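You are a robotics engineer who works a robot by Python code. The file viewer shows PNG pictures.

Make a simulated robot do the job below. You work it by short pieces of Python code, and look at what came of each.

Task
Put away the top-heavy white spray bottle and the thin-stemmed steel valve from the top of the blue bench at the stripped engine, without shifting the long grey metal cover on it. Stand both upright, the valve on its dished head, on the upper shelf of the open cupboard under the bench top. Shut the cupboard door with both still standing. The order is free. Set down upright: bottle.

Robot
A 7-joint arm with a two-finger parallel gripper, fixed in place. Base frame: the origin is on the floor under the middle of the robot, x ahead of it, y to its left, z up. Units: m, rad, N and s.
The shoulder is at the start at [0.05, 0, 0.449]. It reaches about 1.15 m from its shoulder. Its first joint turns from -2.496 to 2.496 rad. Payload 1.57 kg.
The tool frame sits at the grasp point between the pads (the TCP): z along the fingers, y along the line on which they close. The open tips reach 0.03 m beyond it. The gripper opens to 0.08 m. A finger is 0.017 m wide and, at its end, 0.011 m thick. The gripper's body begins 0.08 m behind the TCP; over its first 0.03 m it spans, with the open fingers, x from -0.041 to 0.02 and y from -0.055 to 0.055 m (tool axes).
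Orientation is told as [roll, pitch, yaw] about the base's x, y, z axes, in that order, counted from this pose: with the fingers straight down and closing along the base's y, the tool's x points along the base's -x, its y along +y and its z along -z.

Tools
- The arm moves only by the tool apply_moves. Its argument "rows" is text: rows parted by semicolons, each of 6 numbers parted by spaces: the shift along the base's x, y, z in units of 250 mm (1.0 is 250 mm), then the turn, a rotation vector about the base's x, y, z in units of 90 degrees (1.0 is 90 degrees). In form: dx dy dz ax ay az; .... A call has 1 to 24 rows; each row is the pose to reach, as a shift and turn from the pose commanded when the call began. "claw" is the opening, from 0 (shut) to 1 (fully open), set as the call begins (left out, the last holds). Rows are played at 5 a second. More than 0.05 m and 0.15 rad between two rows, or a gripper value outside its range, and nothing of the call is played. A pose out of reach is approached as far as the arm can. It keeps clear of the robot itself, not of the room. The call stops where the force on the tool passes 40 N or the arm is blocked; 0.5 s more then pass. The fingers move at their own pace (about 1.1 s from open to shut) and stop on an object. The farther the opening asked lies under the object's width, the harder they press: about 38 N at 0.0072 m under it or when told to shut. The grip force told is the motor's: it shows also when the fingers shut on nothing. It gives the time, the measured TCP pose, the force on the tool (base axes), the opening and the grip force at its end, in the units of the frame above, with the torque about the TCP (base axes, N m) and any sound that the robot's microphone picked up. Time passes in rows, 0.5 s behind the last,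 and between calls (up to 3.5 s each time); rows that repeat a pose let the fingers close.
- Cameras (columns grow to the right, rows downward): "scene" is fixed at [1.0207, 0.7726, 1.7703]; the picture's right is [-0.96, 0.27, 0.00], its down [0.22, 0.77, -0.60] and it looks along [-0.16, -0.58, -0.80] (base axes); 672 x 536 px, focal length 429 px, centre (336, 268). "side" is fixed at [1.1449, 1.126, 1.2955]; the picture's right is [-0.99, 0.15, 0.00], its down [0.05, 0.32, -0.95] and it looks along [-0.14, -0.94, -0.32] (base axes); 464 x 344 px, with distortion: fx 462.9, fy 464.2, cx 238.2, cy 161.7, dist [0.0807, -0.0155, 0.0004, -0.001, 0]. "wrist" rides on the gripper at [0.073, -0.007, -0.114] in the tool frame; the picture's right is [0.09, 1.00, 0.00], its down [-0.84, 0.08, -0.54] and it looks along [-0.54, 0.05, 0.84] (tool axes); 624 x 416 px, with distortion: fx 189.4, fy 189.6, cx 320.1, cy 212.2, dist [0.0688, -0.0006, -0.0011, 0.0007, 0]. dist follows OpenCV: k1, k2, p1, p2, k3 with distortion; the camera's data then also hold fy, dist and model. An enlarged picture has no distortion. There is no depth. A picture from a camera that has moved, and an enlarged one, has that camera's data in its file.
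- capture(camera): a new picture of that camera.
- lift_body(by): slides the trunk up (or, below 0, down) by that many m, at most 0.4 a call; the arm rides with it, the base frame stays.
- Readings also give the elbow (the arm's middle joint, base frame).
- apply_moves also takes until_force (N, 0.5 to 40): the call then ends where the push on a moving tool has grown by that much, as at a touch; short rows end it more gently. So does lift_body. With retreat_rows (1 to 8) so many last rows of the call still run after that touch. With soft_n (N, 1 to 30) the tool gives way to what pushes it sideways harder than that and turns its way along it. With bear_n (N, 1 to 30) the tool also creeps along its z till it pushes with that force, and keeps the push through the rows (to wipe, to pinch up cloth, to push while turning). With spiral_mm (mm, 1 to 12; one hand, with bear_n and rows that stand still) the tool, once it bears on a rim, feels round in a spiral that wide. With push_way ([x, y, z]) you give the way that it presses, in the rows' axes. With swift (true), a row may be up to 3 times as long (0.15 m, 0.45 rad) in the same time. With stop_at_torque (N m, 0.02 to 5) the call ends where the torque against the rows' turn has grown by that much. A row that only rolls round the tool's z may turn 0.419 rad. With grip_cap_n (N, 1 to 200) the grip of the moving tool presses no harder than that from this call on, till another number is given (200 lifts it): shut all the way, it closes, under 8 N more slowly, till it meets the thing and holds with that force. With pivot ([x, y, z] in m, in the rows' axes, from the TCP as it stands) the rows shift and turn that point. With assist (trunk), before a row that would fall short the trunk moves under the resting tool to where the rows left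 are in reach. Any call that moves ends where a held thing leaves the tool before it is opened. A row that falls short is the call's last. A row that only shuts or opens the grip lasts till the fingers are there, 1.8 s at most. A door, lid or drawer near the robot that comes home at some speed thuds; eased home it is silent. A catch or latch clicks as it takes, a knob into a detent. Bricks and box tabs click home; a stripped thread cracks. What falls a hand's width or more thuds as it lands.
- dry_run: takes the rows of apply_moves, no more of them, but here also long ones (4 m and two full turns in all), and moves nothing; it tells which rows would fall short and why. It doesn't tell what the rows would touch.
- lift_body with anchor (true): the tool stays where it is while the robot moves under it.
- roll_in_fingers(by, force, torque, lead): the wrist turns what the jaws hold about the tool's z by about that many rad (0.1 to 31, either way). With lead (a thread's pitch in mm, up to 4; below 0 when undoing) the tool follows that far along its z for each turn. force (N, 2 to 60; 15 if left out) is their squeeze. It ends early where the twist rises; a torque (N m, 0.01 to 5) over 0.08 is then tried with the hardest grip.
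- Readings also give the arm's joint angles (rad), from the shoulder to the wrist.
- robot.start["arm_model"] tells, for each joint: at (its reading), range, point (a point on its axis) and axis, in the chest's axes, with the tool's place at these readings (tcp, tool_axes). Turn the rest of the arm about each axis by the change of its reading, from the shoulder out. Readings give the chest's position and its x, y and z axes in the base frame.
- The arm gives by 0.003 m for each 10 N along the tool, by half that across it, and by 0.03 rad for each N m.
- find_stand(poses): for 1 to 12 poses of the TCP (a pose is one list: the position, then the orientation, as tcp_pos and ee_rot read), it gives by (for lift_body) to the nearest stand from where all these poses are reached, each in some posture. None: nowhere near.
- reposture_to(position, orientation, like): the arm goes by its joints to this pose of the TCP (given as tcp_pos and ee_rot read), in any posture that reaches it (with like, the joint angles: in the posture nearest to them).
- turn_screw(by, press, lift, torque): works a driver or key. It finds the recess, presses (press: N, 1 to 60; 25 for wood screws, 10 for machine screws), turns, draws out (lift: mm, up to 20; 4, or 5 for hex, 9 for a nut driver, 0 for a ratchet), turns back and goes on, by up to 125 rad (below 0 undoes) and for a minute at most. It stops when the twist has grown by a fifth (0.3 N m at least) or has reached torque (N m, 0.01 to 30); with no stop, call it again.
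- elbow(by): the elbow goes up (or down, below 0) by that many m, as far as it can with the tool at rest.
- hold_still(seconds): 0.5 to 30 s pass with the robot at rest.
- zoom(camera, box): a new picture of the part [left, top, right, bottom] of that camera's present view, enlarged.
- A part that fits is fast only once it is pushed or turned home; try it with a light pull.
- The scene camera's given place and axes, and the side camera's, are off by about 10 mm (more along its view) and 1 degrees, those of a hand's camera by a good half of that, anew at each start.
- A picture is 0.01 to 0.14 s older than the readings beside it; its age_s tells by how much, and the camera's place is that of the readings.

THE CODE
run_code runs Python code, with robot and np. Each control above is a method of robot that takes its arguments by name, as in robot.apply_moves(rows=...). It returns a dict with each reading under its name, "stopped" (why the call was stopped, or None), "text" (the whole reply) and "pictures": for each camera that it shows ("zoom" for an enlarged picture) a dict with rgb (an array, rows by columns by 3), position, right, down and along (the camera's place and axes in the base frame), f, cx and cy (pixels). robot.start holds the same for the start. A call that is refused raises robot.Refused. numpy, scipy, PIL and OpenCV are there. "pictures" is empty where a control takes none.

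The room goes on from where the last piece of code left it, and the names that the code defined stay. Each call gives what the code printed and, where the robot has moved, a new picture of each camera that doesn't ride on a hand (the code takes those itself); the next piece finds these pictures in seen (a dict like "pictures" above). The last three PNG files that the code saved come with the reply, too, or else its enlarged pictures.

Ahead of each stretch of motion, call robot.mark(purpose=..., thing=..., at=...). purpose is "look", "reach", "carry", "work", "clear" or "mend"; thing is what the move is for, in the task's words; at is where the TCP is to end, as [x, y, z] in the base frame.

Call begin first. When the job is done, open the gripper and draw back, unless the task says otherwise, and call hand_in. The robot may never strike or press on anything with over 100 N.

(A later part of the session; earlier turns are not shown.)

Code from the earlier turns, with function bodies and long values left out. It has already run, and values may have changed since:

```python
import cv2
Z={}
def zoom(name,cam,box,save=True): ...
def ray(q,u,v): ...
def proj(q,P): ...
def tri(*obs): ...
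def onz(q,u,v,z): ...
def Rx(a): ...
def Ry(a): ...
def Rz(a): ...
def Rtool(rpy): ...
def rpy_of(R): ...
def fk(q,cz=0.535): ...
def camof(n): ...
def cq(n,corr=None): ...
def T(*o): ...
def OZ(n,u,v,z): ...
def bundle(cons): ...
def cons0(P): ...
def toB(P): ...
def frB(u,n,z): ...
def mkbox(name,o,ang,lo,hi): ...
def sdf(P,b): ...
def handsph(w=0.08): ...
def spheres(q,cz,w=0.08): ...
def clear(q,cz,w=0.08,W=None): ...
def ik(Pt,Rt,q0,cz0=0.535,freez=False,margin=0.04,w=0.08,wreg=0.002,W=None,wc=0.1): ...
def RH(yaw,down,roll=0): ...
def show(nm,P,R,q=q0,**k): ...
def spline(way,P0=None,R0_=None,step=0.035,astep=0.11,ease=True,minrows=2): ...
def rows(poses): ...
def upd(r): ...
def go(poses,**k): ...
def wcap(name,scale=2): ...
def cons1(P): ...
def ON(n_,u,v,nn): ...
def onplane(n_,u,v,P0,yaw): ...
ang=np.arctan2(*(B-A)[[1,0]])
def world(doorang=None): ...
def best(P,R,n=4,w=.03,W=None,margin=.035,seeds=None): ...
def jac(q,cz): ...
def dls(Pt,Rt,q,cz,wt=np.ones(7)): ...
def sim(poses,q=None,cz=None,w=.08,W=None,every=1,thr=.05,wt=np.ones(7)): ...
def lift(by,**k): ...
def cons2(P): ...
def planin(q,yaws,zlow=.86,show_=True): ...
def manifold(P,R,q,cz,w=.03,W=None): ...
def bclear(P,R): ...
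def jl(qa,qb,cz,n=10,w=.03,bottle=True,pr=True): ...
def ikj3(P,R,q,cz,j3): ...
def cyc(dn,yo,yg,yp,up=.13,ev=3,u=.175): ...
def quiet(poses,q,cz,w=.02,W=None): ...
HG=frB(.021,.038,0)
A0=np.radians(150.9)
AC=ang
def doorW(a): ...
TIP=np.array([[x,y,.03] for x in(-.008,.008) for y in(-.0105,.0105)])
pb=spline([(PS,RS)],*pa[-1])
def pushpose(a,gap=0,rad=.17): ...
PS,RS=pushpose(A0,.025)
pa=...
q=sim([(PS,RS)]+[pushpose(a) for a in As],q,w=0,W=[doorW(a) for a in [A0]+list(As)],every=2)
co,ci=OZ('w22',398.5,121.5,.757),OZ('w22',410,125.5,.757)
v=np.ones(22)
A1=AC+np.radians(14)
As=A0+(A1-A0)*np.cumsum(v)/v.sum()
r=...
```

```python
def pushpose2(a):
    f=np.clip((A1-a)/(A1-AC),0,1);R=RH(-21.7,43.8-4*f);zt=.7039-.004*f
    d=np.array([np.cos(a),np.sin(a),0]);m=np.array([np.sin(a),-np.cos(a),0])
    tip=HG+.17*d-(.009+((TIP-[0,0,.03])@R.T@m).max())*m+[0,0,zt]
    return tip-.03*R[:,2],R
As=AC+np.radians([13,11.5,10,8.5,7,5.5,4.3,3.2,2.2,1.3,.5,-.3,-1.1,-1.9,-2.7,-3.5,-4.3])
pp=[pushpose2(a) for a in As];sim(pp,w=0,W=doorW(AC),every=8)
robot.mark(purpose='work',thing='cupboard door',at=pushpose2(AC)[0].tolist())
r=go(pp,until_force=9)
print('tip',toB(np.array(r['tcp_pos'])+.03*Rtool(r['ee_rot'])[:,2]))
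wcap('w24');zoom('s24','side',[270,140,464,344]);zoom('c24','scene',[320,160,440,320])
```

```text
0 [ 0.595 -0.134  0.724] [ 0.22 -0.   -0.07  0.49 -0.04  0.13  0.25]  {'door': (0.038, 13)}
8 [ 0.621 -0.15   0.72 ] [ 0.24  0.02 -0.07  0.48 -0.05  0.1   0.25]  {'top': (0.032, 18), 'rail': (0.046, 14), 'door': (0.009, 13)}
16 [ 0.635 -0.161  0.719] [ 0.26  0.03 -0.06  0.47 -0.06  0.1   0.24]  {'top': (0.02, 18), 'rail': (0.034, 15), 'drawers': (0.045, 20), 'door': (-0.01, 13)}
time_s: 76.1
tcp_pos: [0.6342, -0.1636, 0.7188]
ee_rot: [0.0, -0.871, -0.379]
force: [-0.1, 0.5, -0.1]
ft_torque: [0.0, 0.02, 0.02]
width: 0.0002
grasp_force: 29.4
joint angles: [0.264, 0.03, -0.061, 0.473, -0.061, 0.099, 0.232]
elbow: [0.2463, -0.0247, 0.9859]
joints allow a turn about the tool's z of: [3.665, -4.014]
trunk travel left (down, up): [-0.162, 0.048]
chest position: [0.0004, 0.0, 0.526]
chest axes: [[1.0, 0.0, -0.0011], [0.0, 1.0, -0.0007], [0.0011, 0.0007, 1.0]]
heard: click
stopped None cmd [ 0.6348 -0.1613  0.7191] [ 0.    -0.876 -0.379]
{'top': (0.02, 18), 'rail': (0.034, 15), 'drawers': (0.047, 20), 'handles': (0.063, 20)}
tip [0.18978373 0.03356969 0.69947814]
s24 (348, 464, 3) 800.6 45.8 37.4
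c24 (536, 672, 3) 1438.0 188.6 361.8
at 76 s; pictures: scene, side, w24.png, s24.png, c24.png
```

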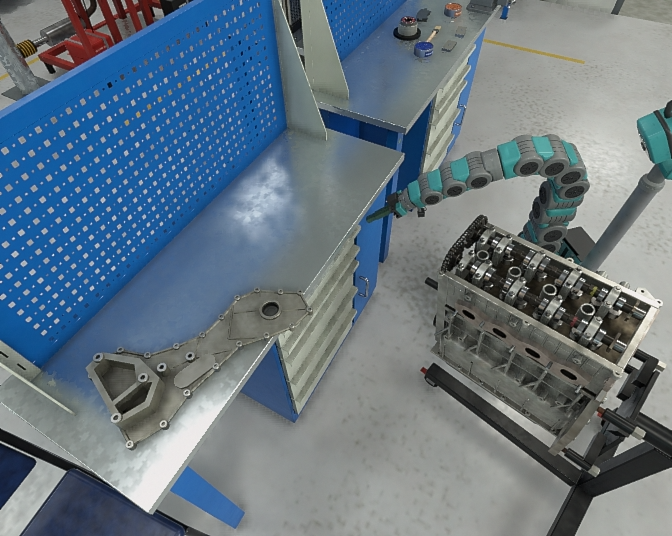

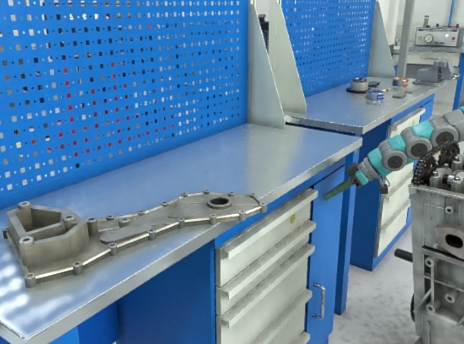

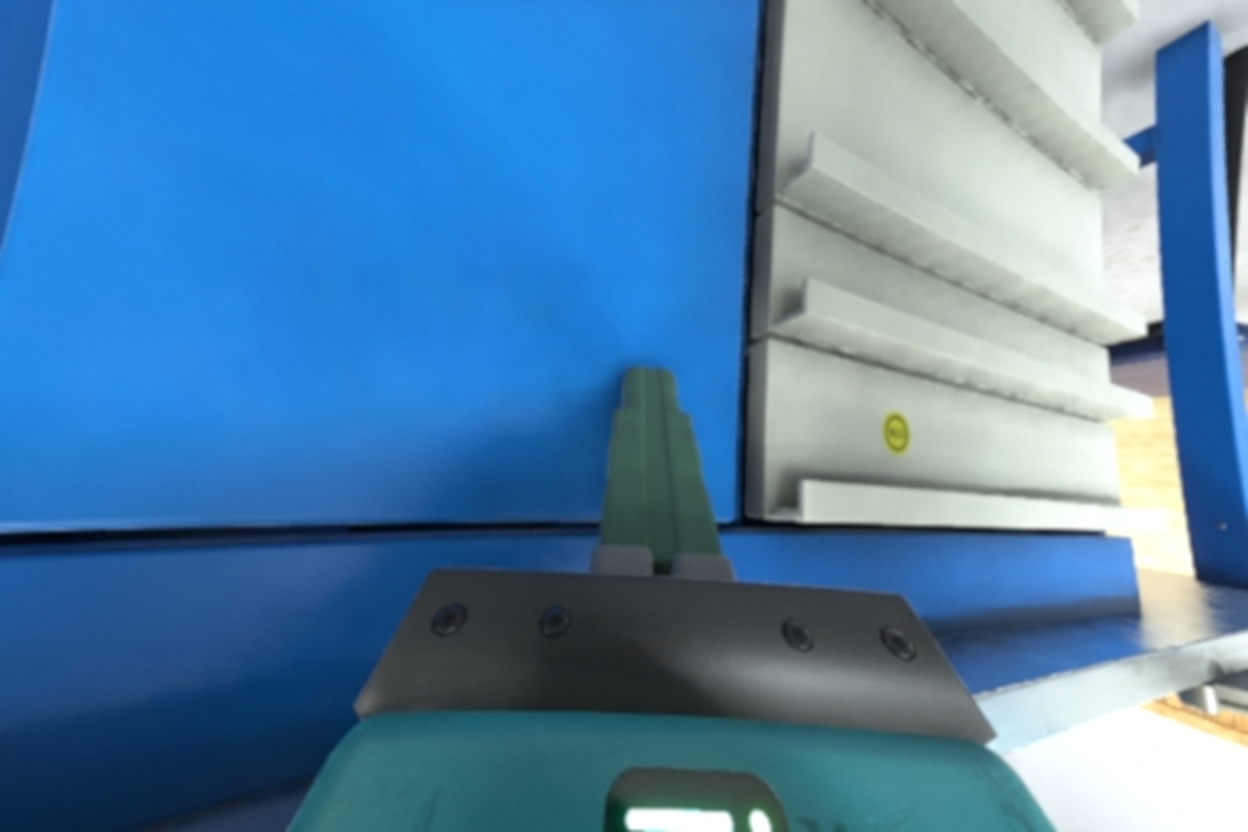

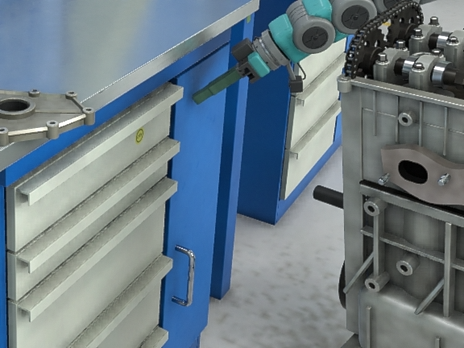

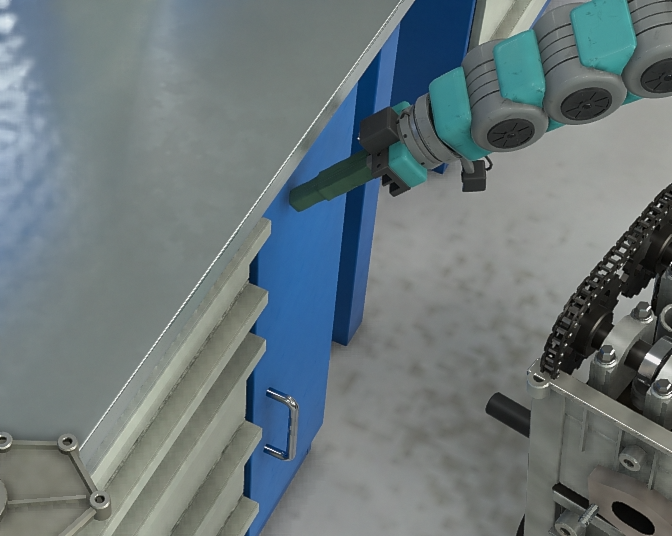

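```python
img=Z['w24']['rgb'].astype(float)
pts=[]
for x in(10,60,110,160,210,260,290,364):
    col=img[250:275,x-1:x+2,2].mean(1);g=np.diff(col);i=g.argmin();w_=-np.minimum(g[i-1:i+2],0);y=250+i+.5+(w_@[-1,0,1])/w_.sum()
    pts.append(toB(OZ('w24',x,y+.5,.757)))
pts=np.array(pts);print(pts.round(4));print('door angle',np.degrees(np.arctan(np.polyfit(pts[:,0],pts[:,1],1)[0])))
print('drawer front',toB(OZ('w24',382,260,.757)))
zoom('w24a','wrist',[320,190,440,290]);zoom('c25','scene',[340,270,400,335]);zoom('s25','side',[295,150,360,205])
```

```text
[[0.0333 0.0453 0.757 ]
 [0.0476 0.0446 0.757 ]
 [0.0646 0.0445 0.757 ]
 [0.0851 0.0472 0.757 ]
 [0.1118 0.0485 0.757 ]
 [0.1461 0.0474 0.757 ]
 [0.1711 0.0471 0.757 ]
 [0.2547 0.051  0.757 ]]
door angle 1.4759800195805854
drawer front [0.29110105 0.06252232 0.757     ]
w24a (414, 624, 3) 791.1 68.7 92.5
c25 (536, 672, 3) 3539.7 55.6 -16.5
s25 (348, 464, 3) 2943.0 -333.8 74.1
at 76 s; pictures: w24a.png, c25.png, s25.png
```

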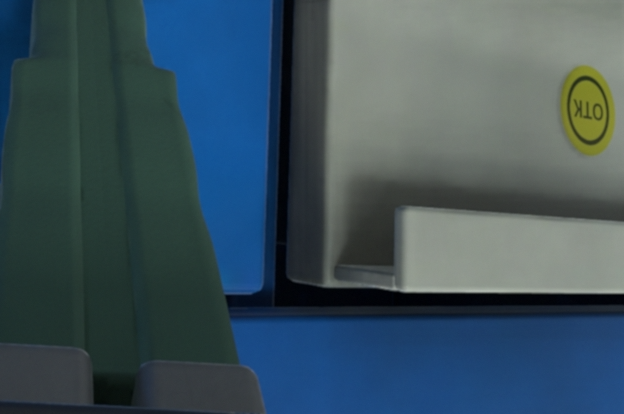

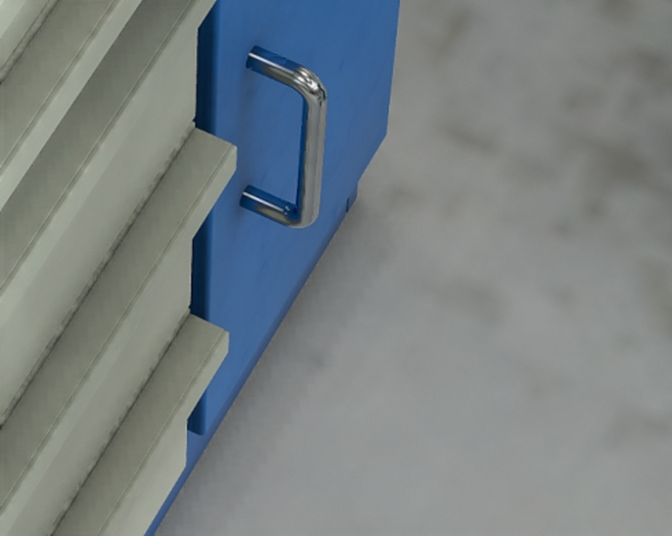

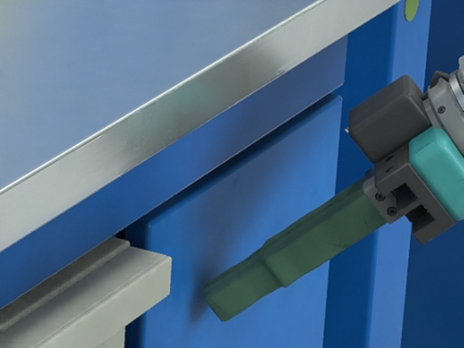

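```python
def edge(n,a,b,z):
    p,q=toB(OZ(n,*a,z)),toB(OZ(n,*b,z));return p.round(4),q.round(4),round(float(np.degrees(np.arctan2(p[1]-q[1],p[0]-q[0]))),2)
print('door bottom',edge('c25',(203,434),(387,135),.075))
print('plinth',edge('c25',(146,535),(358,198),0))
print('door top',edge('s25',(148,223),(342,96),.757))
print('rail',edge('s25',(0,311),(344,85),.764))
```

```text
door bottom (array([0.25  , 0.0437, 0.075 ]), array([0.0233, 0.0415, 0.075 ]), 0.55)
plinth (array([0.2842, 0.0605, 0.    ]), array([ 0.0244,  0.0554, -0.    ]), 1.14)
door top (array([0.2483, 0.0447, 0.757 ]), array([0.0214, 0.043 , 0.757 ]), 0.44)
rail (array([0.3963, 0.043 , 0.764 ]), array([0.0228, 0.0417, 0.764 ]), 0.2)
at 76 s; pictures: none, as the robot has not moved
```

```python
PE=np.array([.52,-.095,.77]);pp=spline([(PE,RH(-17,52))],step=.033);sim(pp,W=doorW(AC),every=2)
robot.mark(purpose='clear',thing='cupboard door',at=PE.tolist())
r=go(pp,claw=1)
wcap('w26');zoom('c26','scene',[60,260,330,470]);zoom('s26','side',[295,150,360,205])
d=np.abs(cv2.GaussianBlur(Z['c26']['rgb'],(5,5),0).astype(float)-cv2.GaussianBlur(Z['c3']['rgb'],(5,5),0)).mean(2);print('cover diff',d.mean(),d.max())
```

```text
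0 [ 0.623 -0.155  0.724] [ 0.25  0.02 -0.06  0.48 -0.06  0.11  0.23]  {'top': (0.024, 18), 'rail': (0.028, 15), 'drawers': (0.039, 20), 'handles': (0.034, 20), 'door': (-0.013, 13)}
2 [ 0.577 -0.128  0.745] [ 0.21 -0.02 -0.04  0.48 -0.07  0.18  0.2 ]  {'door': (0.039, 13)}
4 [ 0.531 -0.102  0.765] [ 0.17 -0.05 -0.02  0.47 -0.07  0.25  0.18]  {}
5 [ 0.52  -0.095  0.77 ] [ 0.16 -0.06 -0.02  0.47 -0.07  0.26  0.17]  {}
time_s: 77.7
tcp_pos: [0.5192, -0.0952, 0.7706]
ee_rot: [0.001, -0.663, -0.296]
force: [0.0, -0.8, -0.4]
ft_torque: [-0.03, -0.02, -0.04]
width: 0.0797
grasp_force: 0.1
joint angles: [0.162, -0.058, -0.019, 0.468, -0.068, 0.26, 0.173]
elbow: [0.1398, -0.01, 1.0268]
joints allow a turn about the tool's z of: [3.491, -3.84]
trunk travel left (down, up): [-0.162, 0.048]
chest position: [-0.0, 0.0001, 0.526]
chest axes: [[1.0, 0.0, -0.0003], [0.0, 1.0, -0.0009], [0.0003, 0.0009, 1.0]]
stopped None cmd [ 0.52  -0.095  0.77 ] [ 0.    -0.663 -0.297]
{}
c26 (536, 672, 3) 1068.4 686.9 26.6
s26 (348, 464, 3) 2943.0 -333.8 74.1
cover diff 1.1765493588604594 19.333333333333332
at 78 s; pictures: scene, side, w26.png, c26.png, s26.png
```

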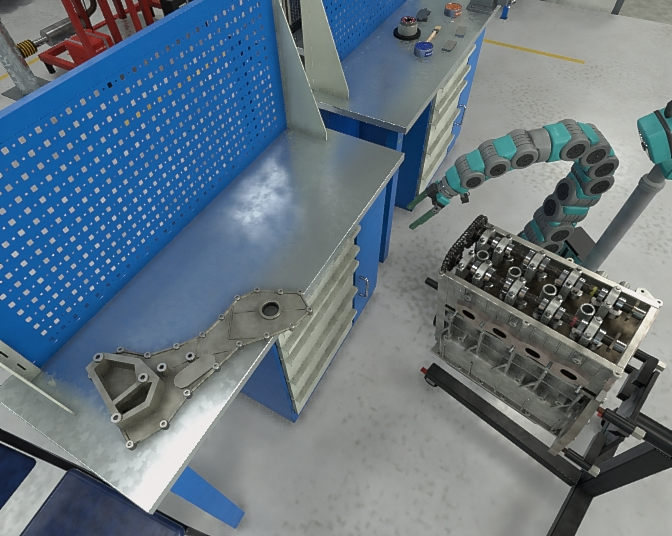

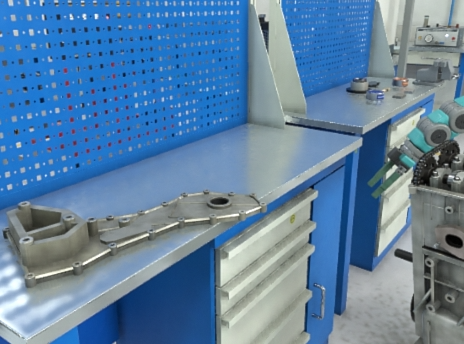

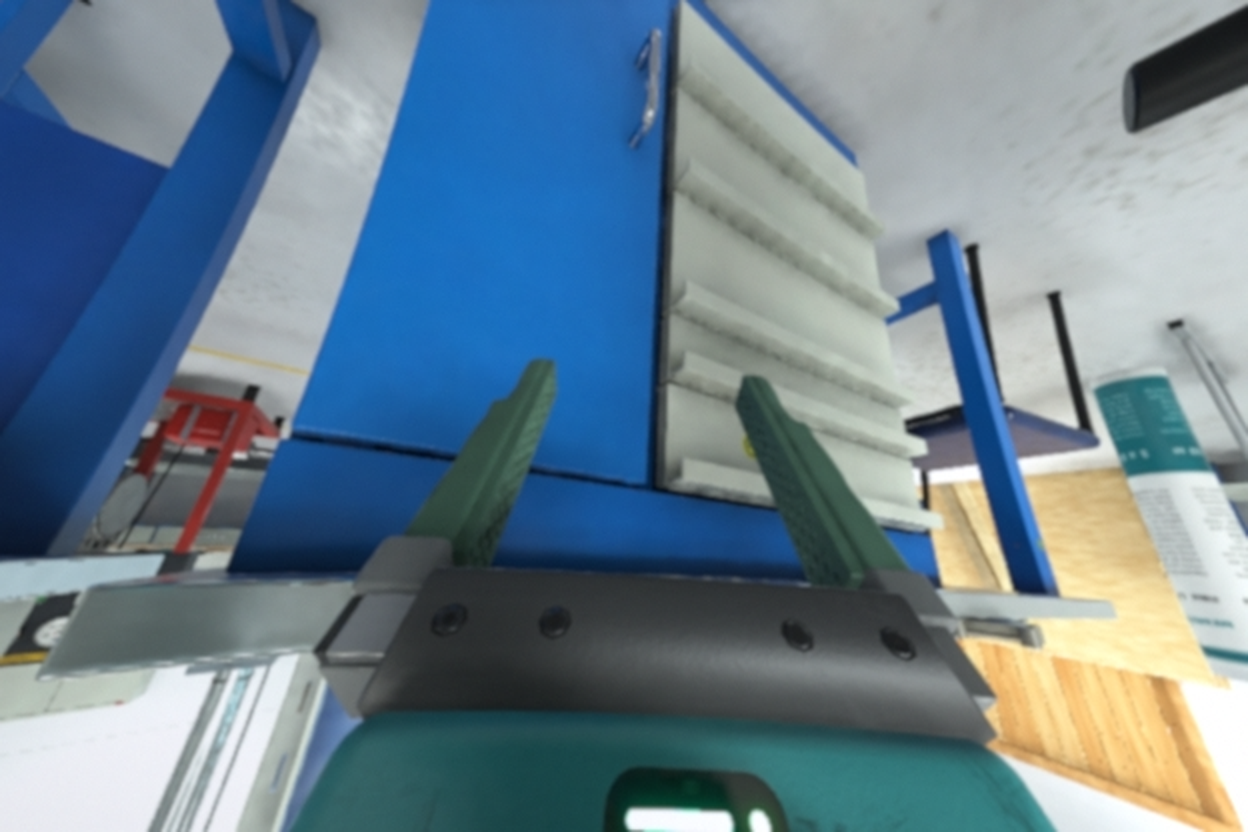

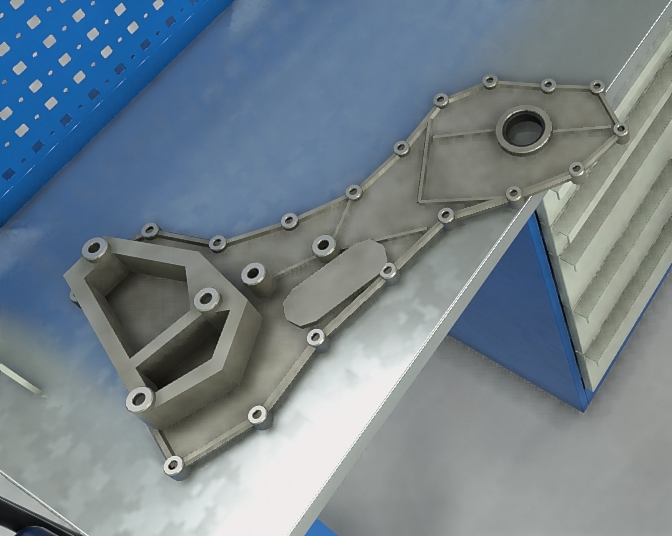

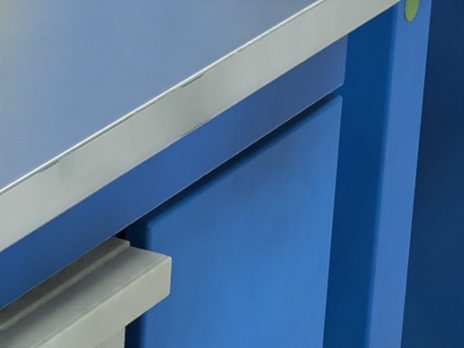

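Request:
hand_in()

```text
Handed in.
```

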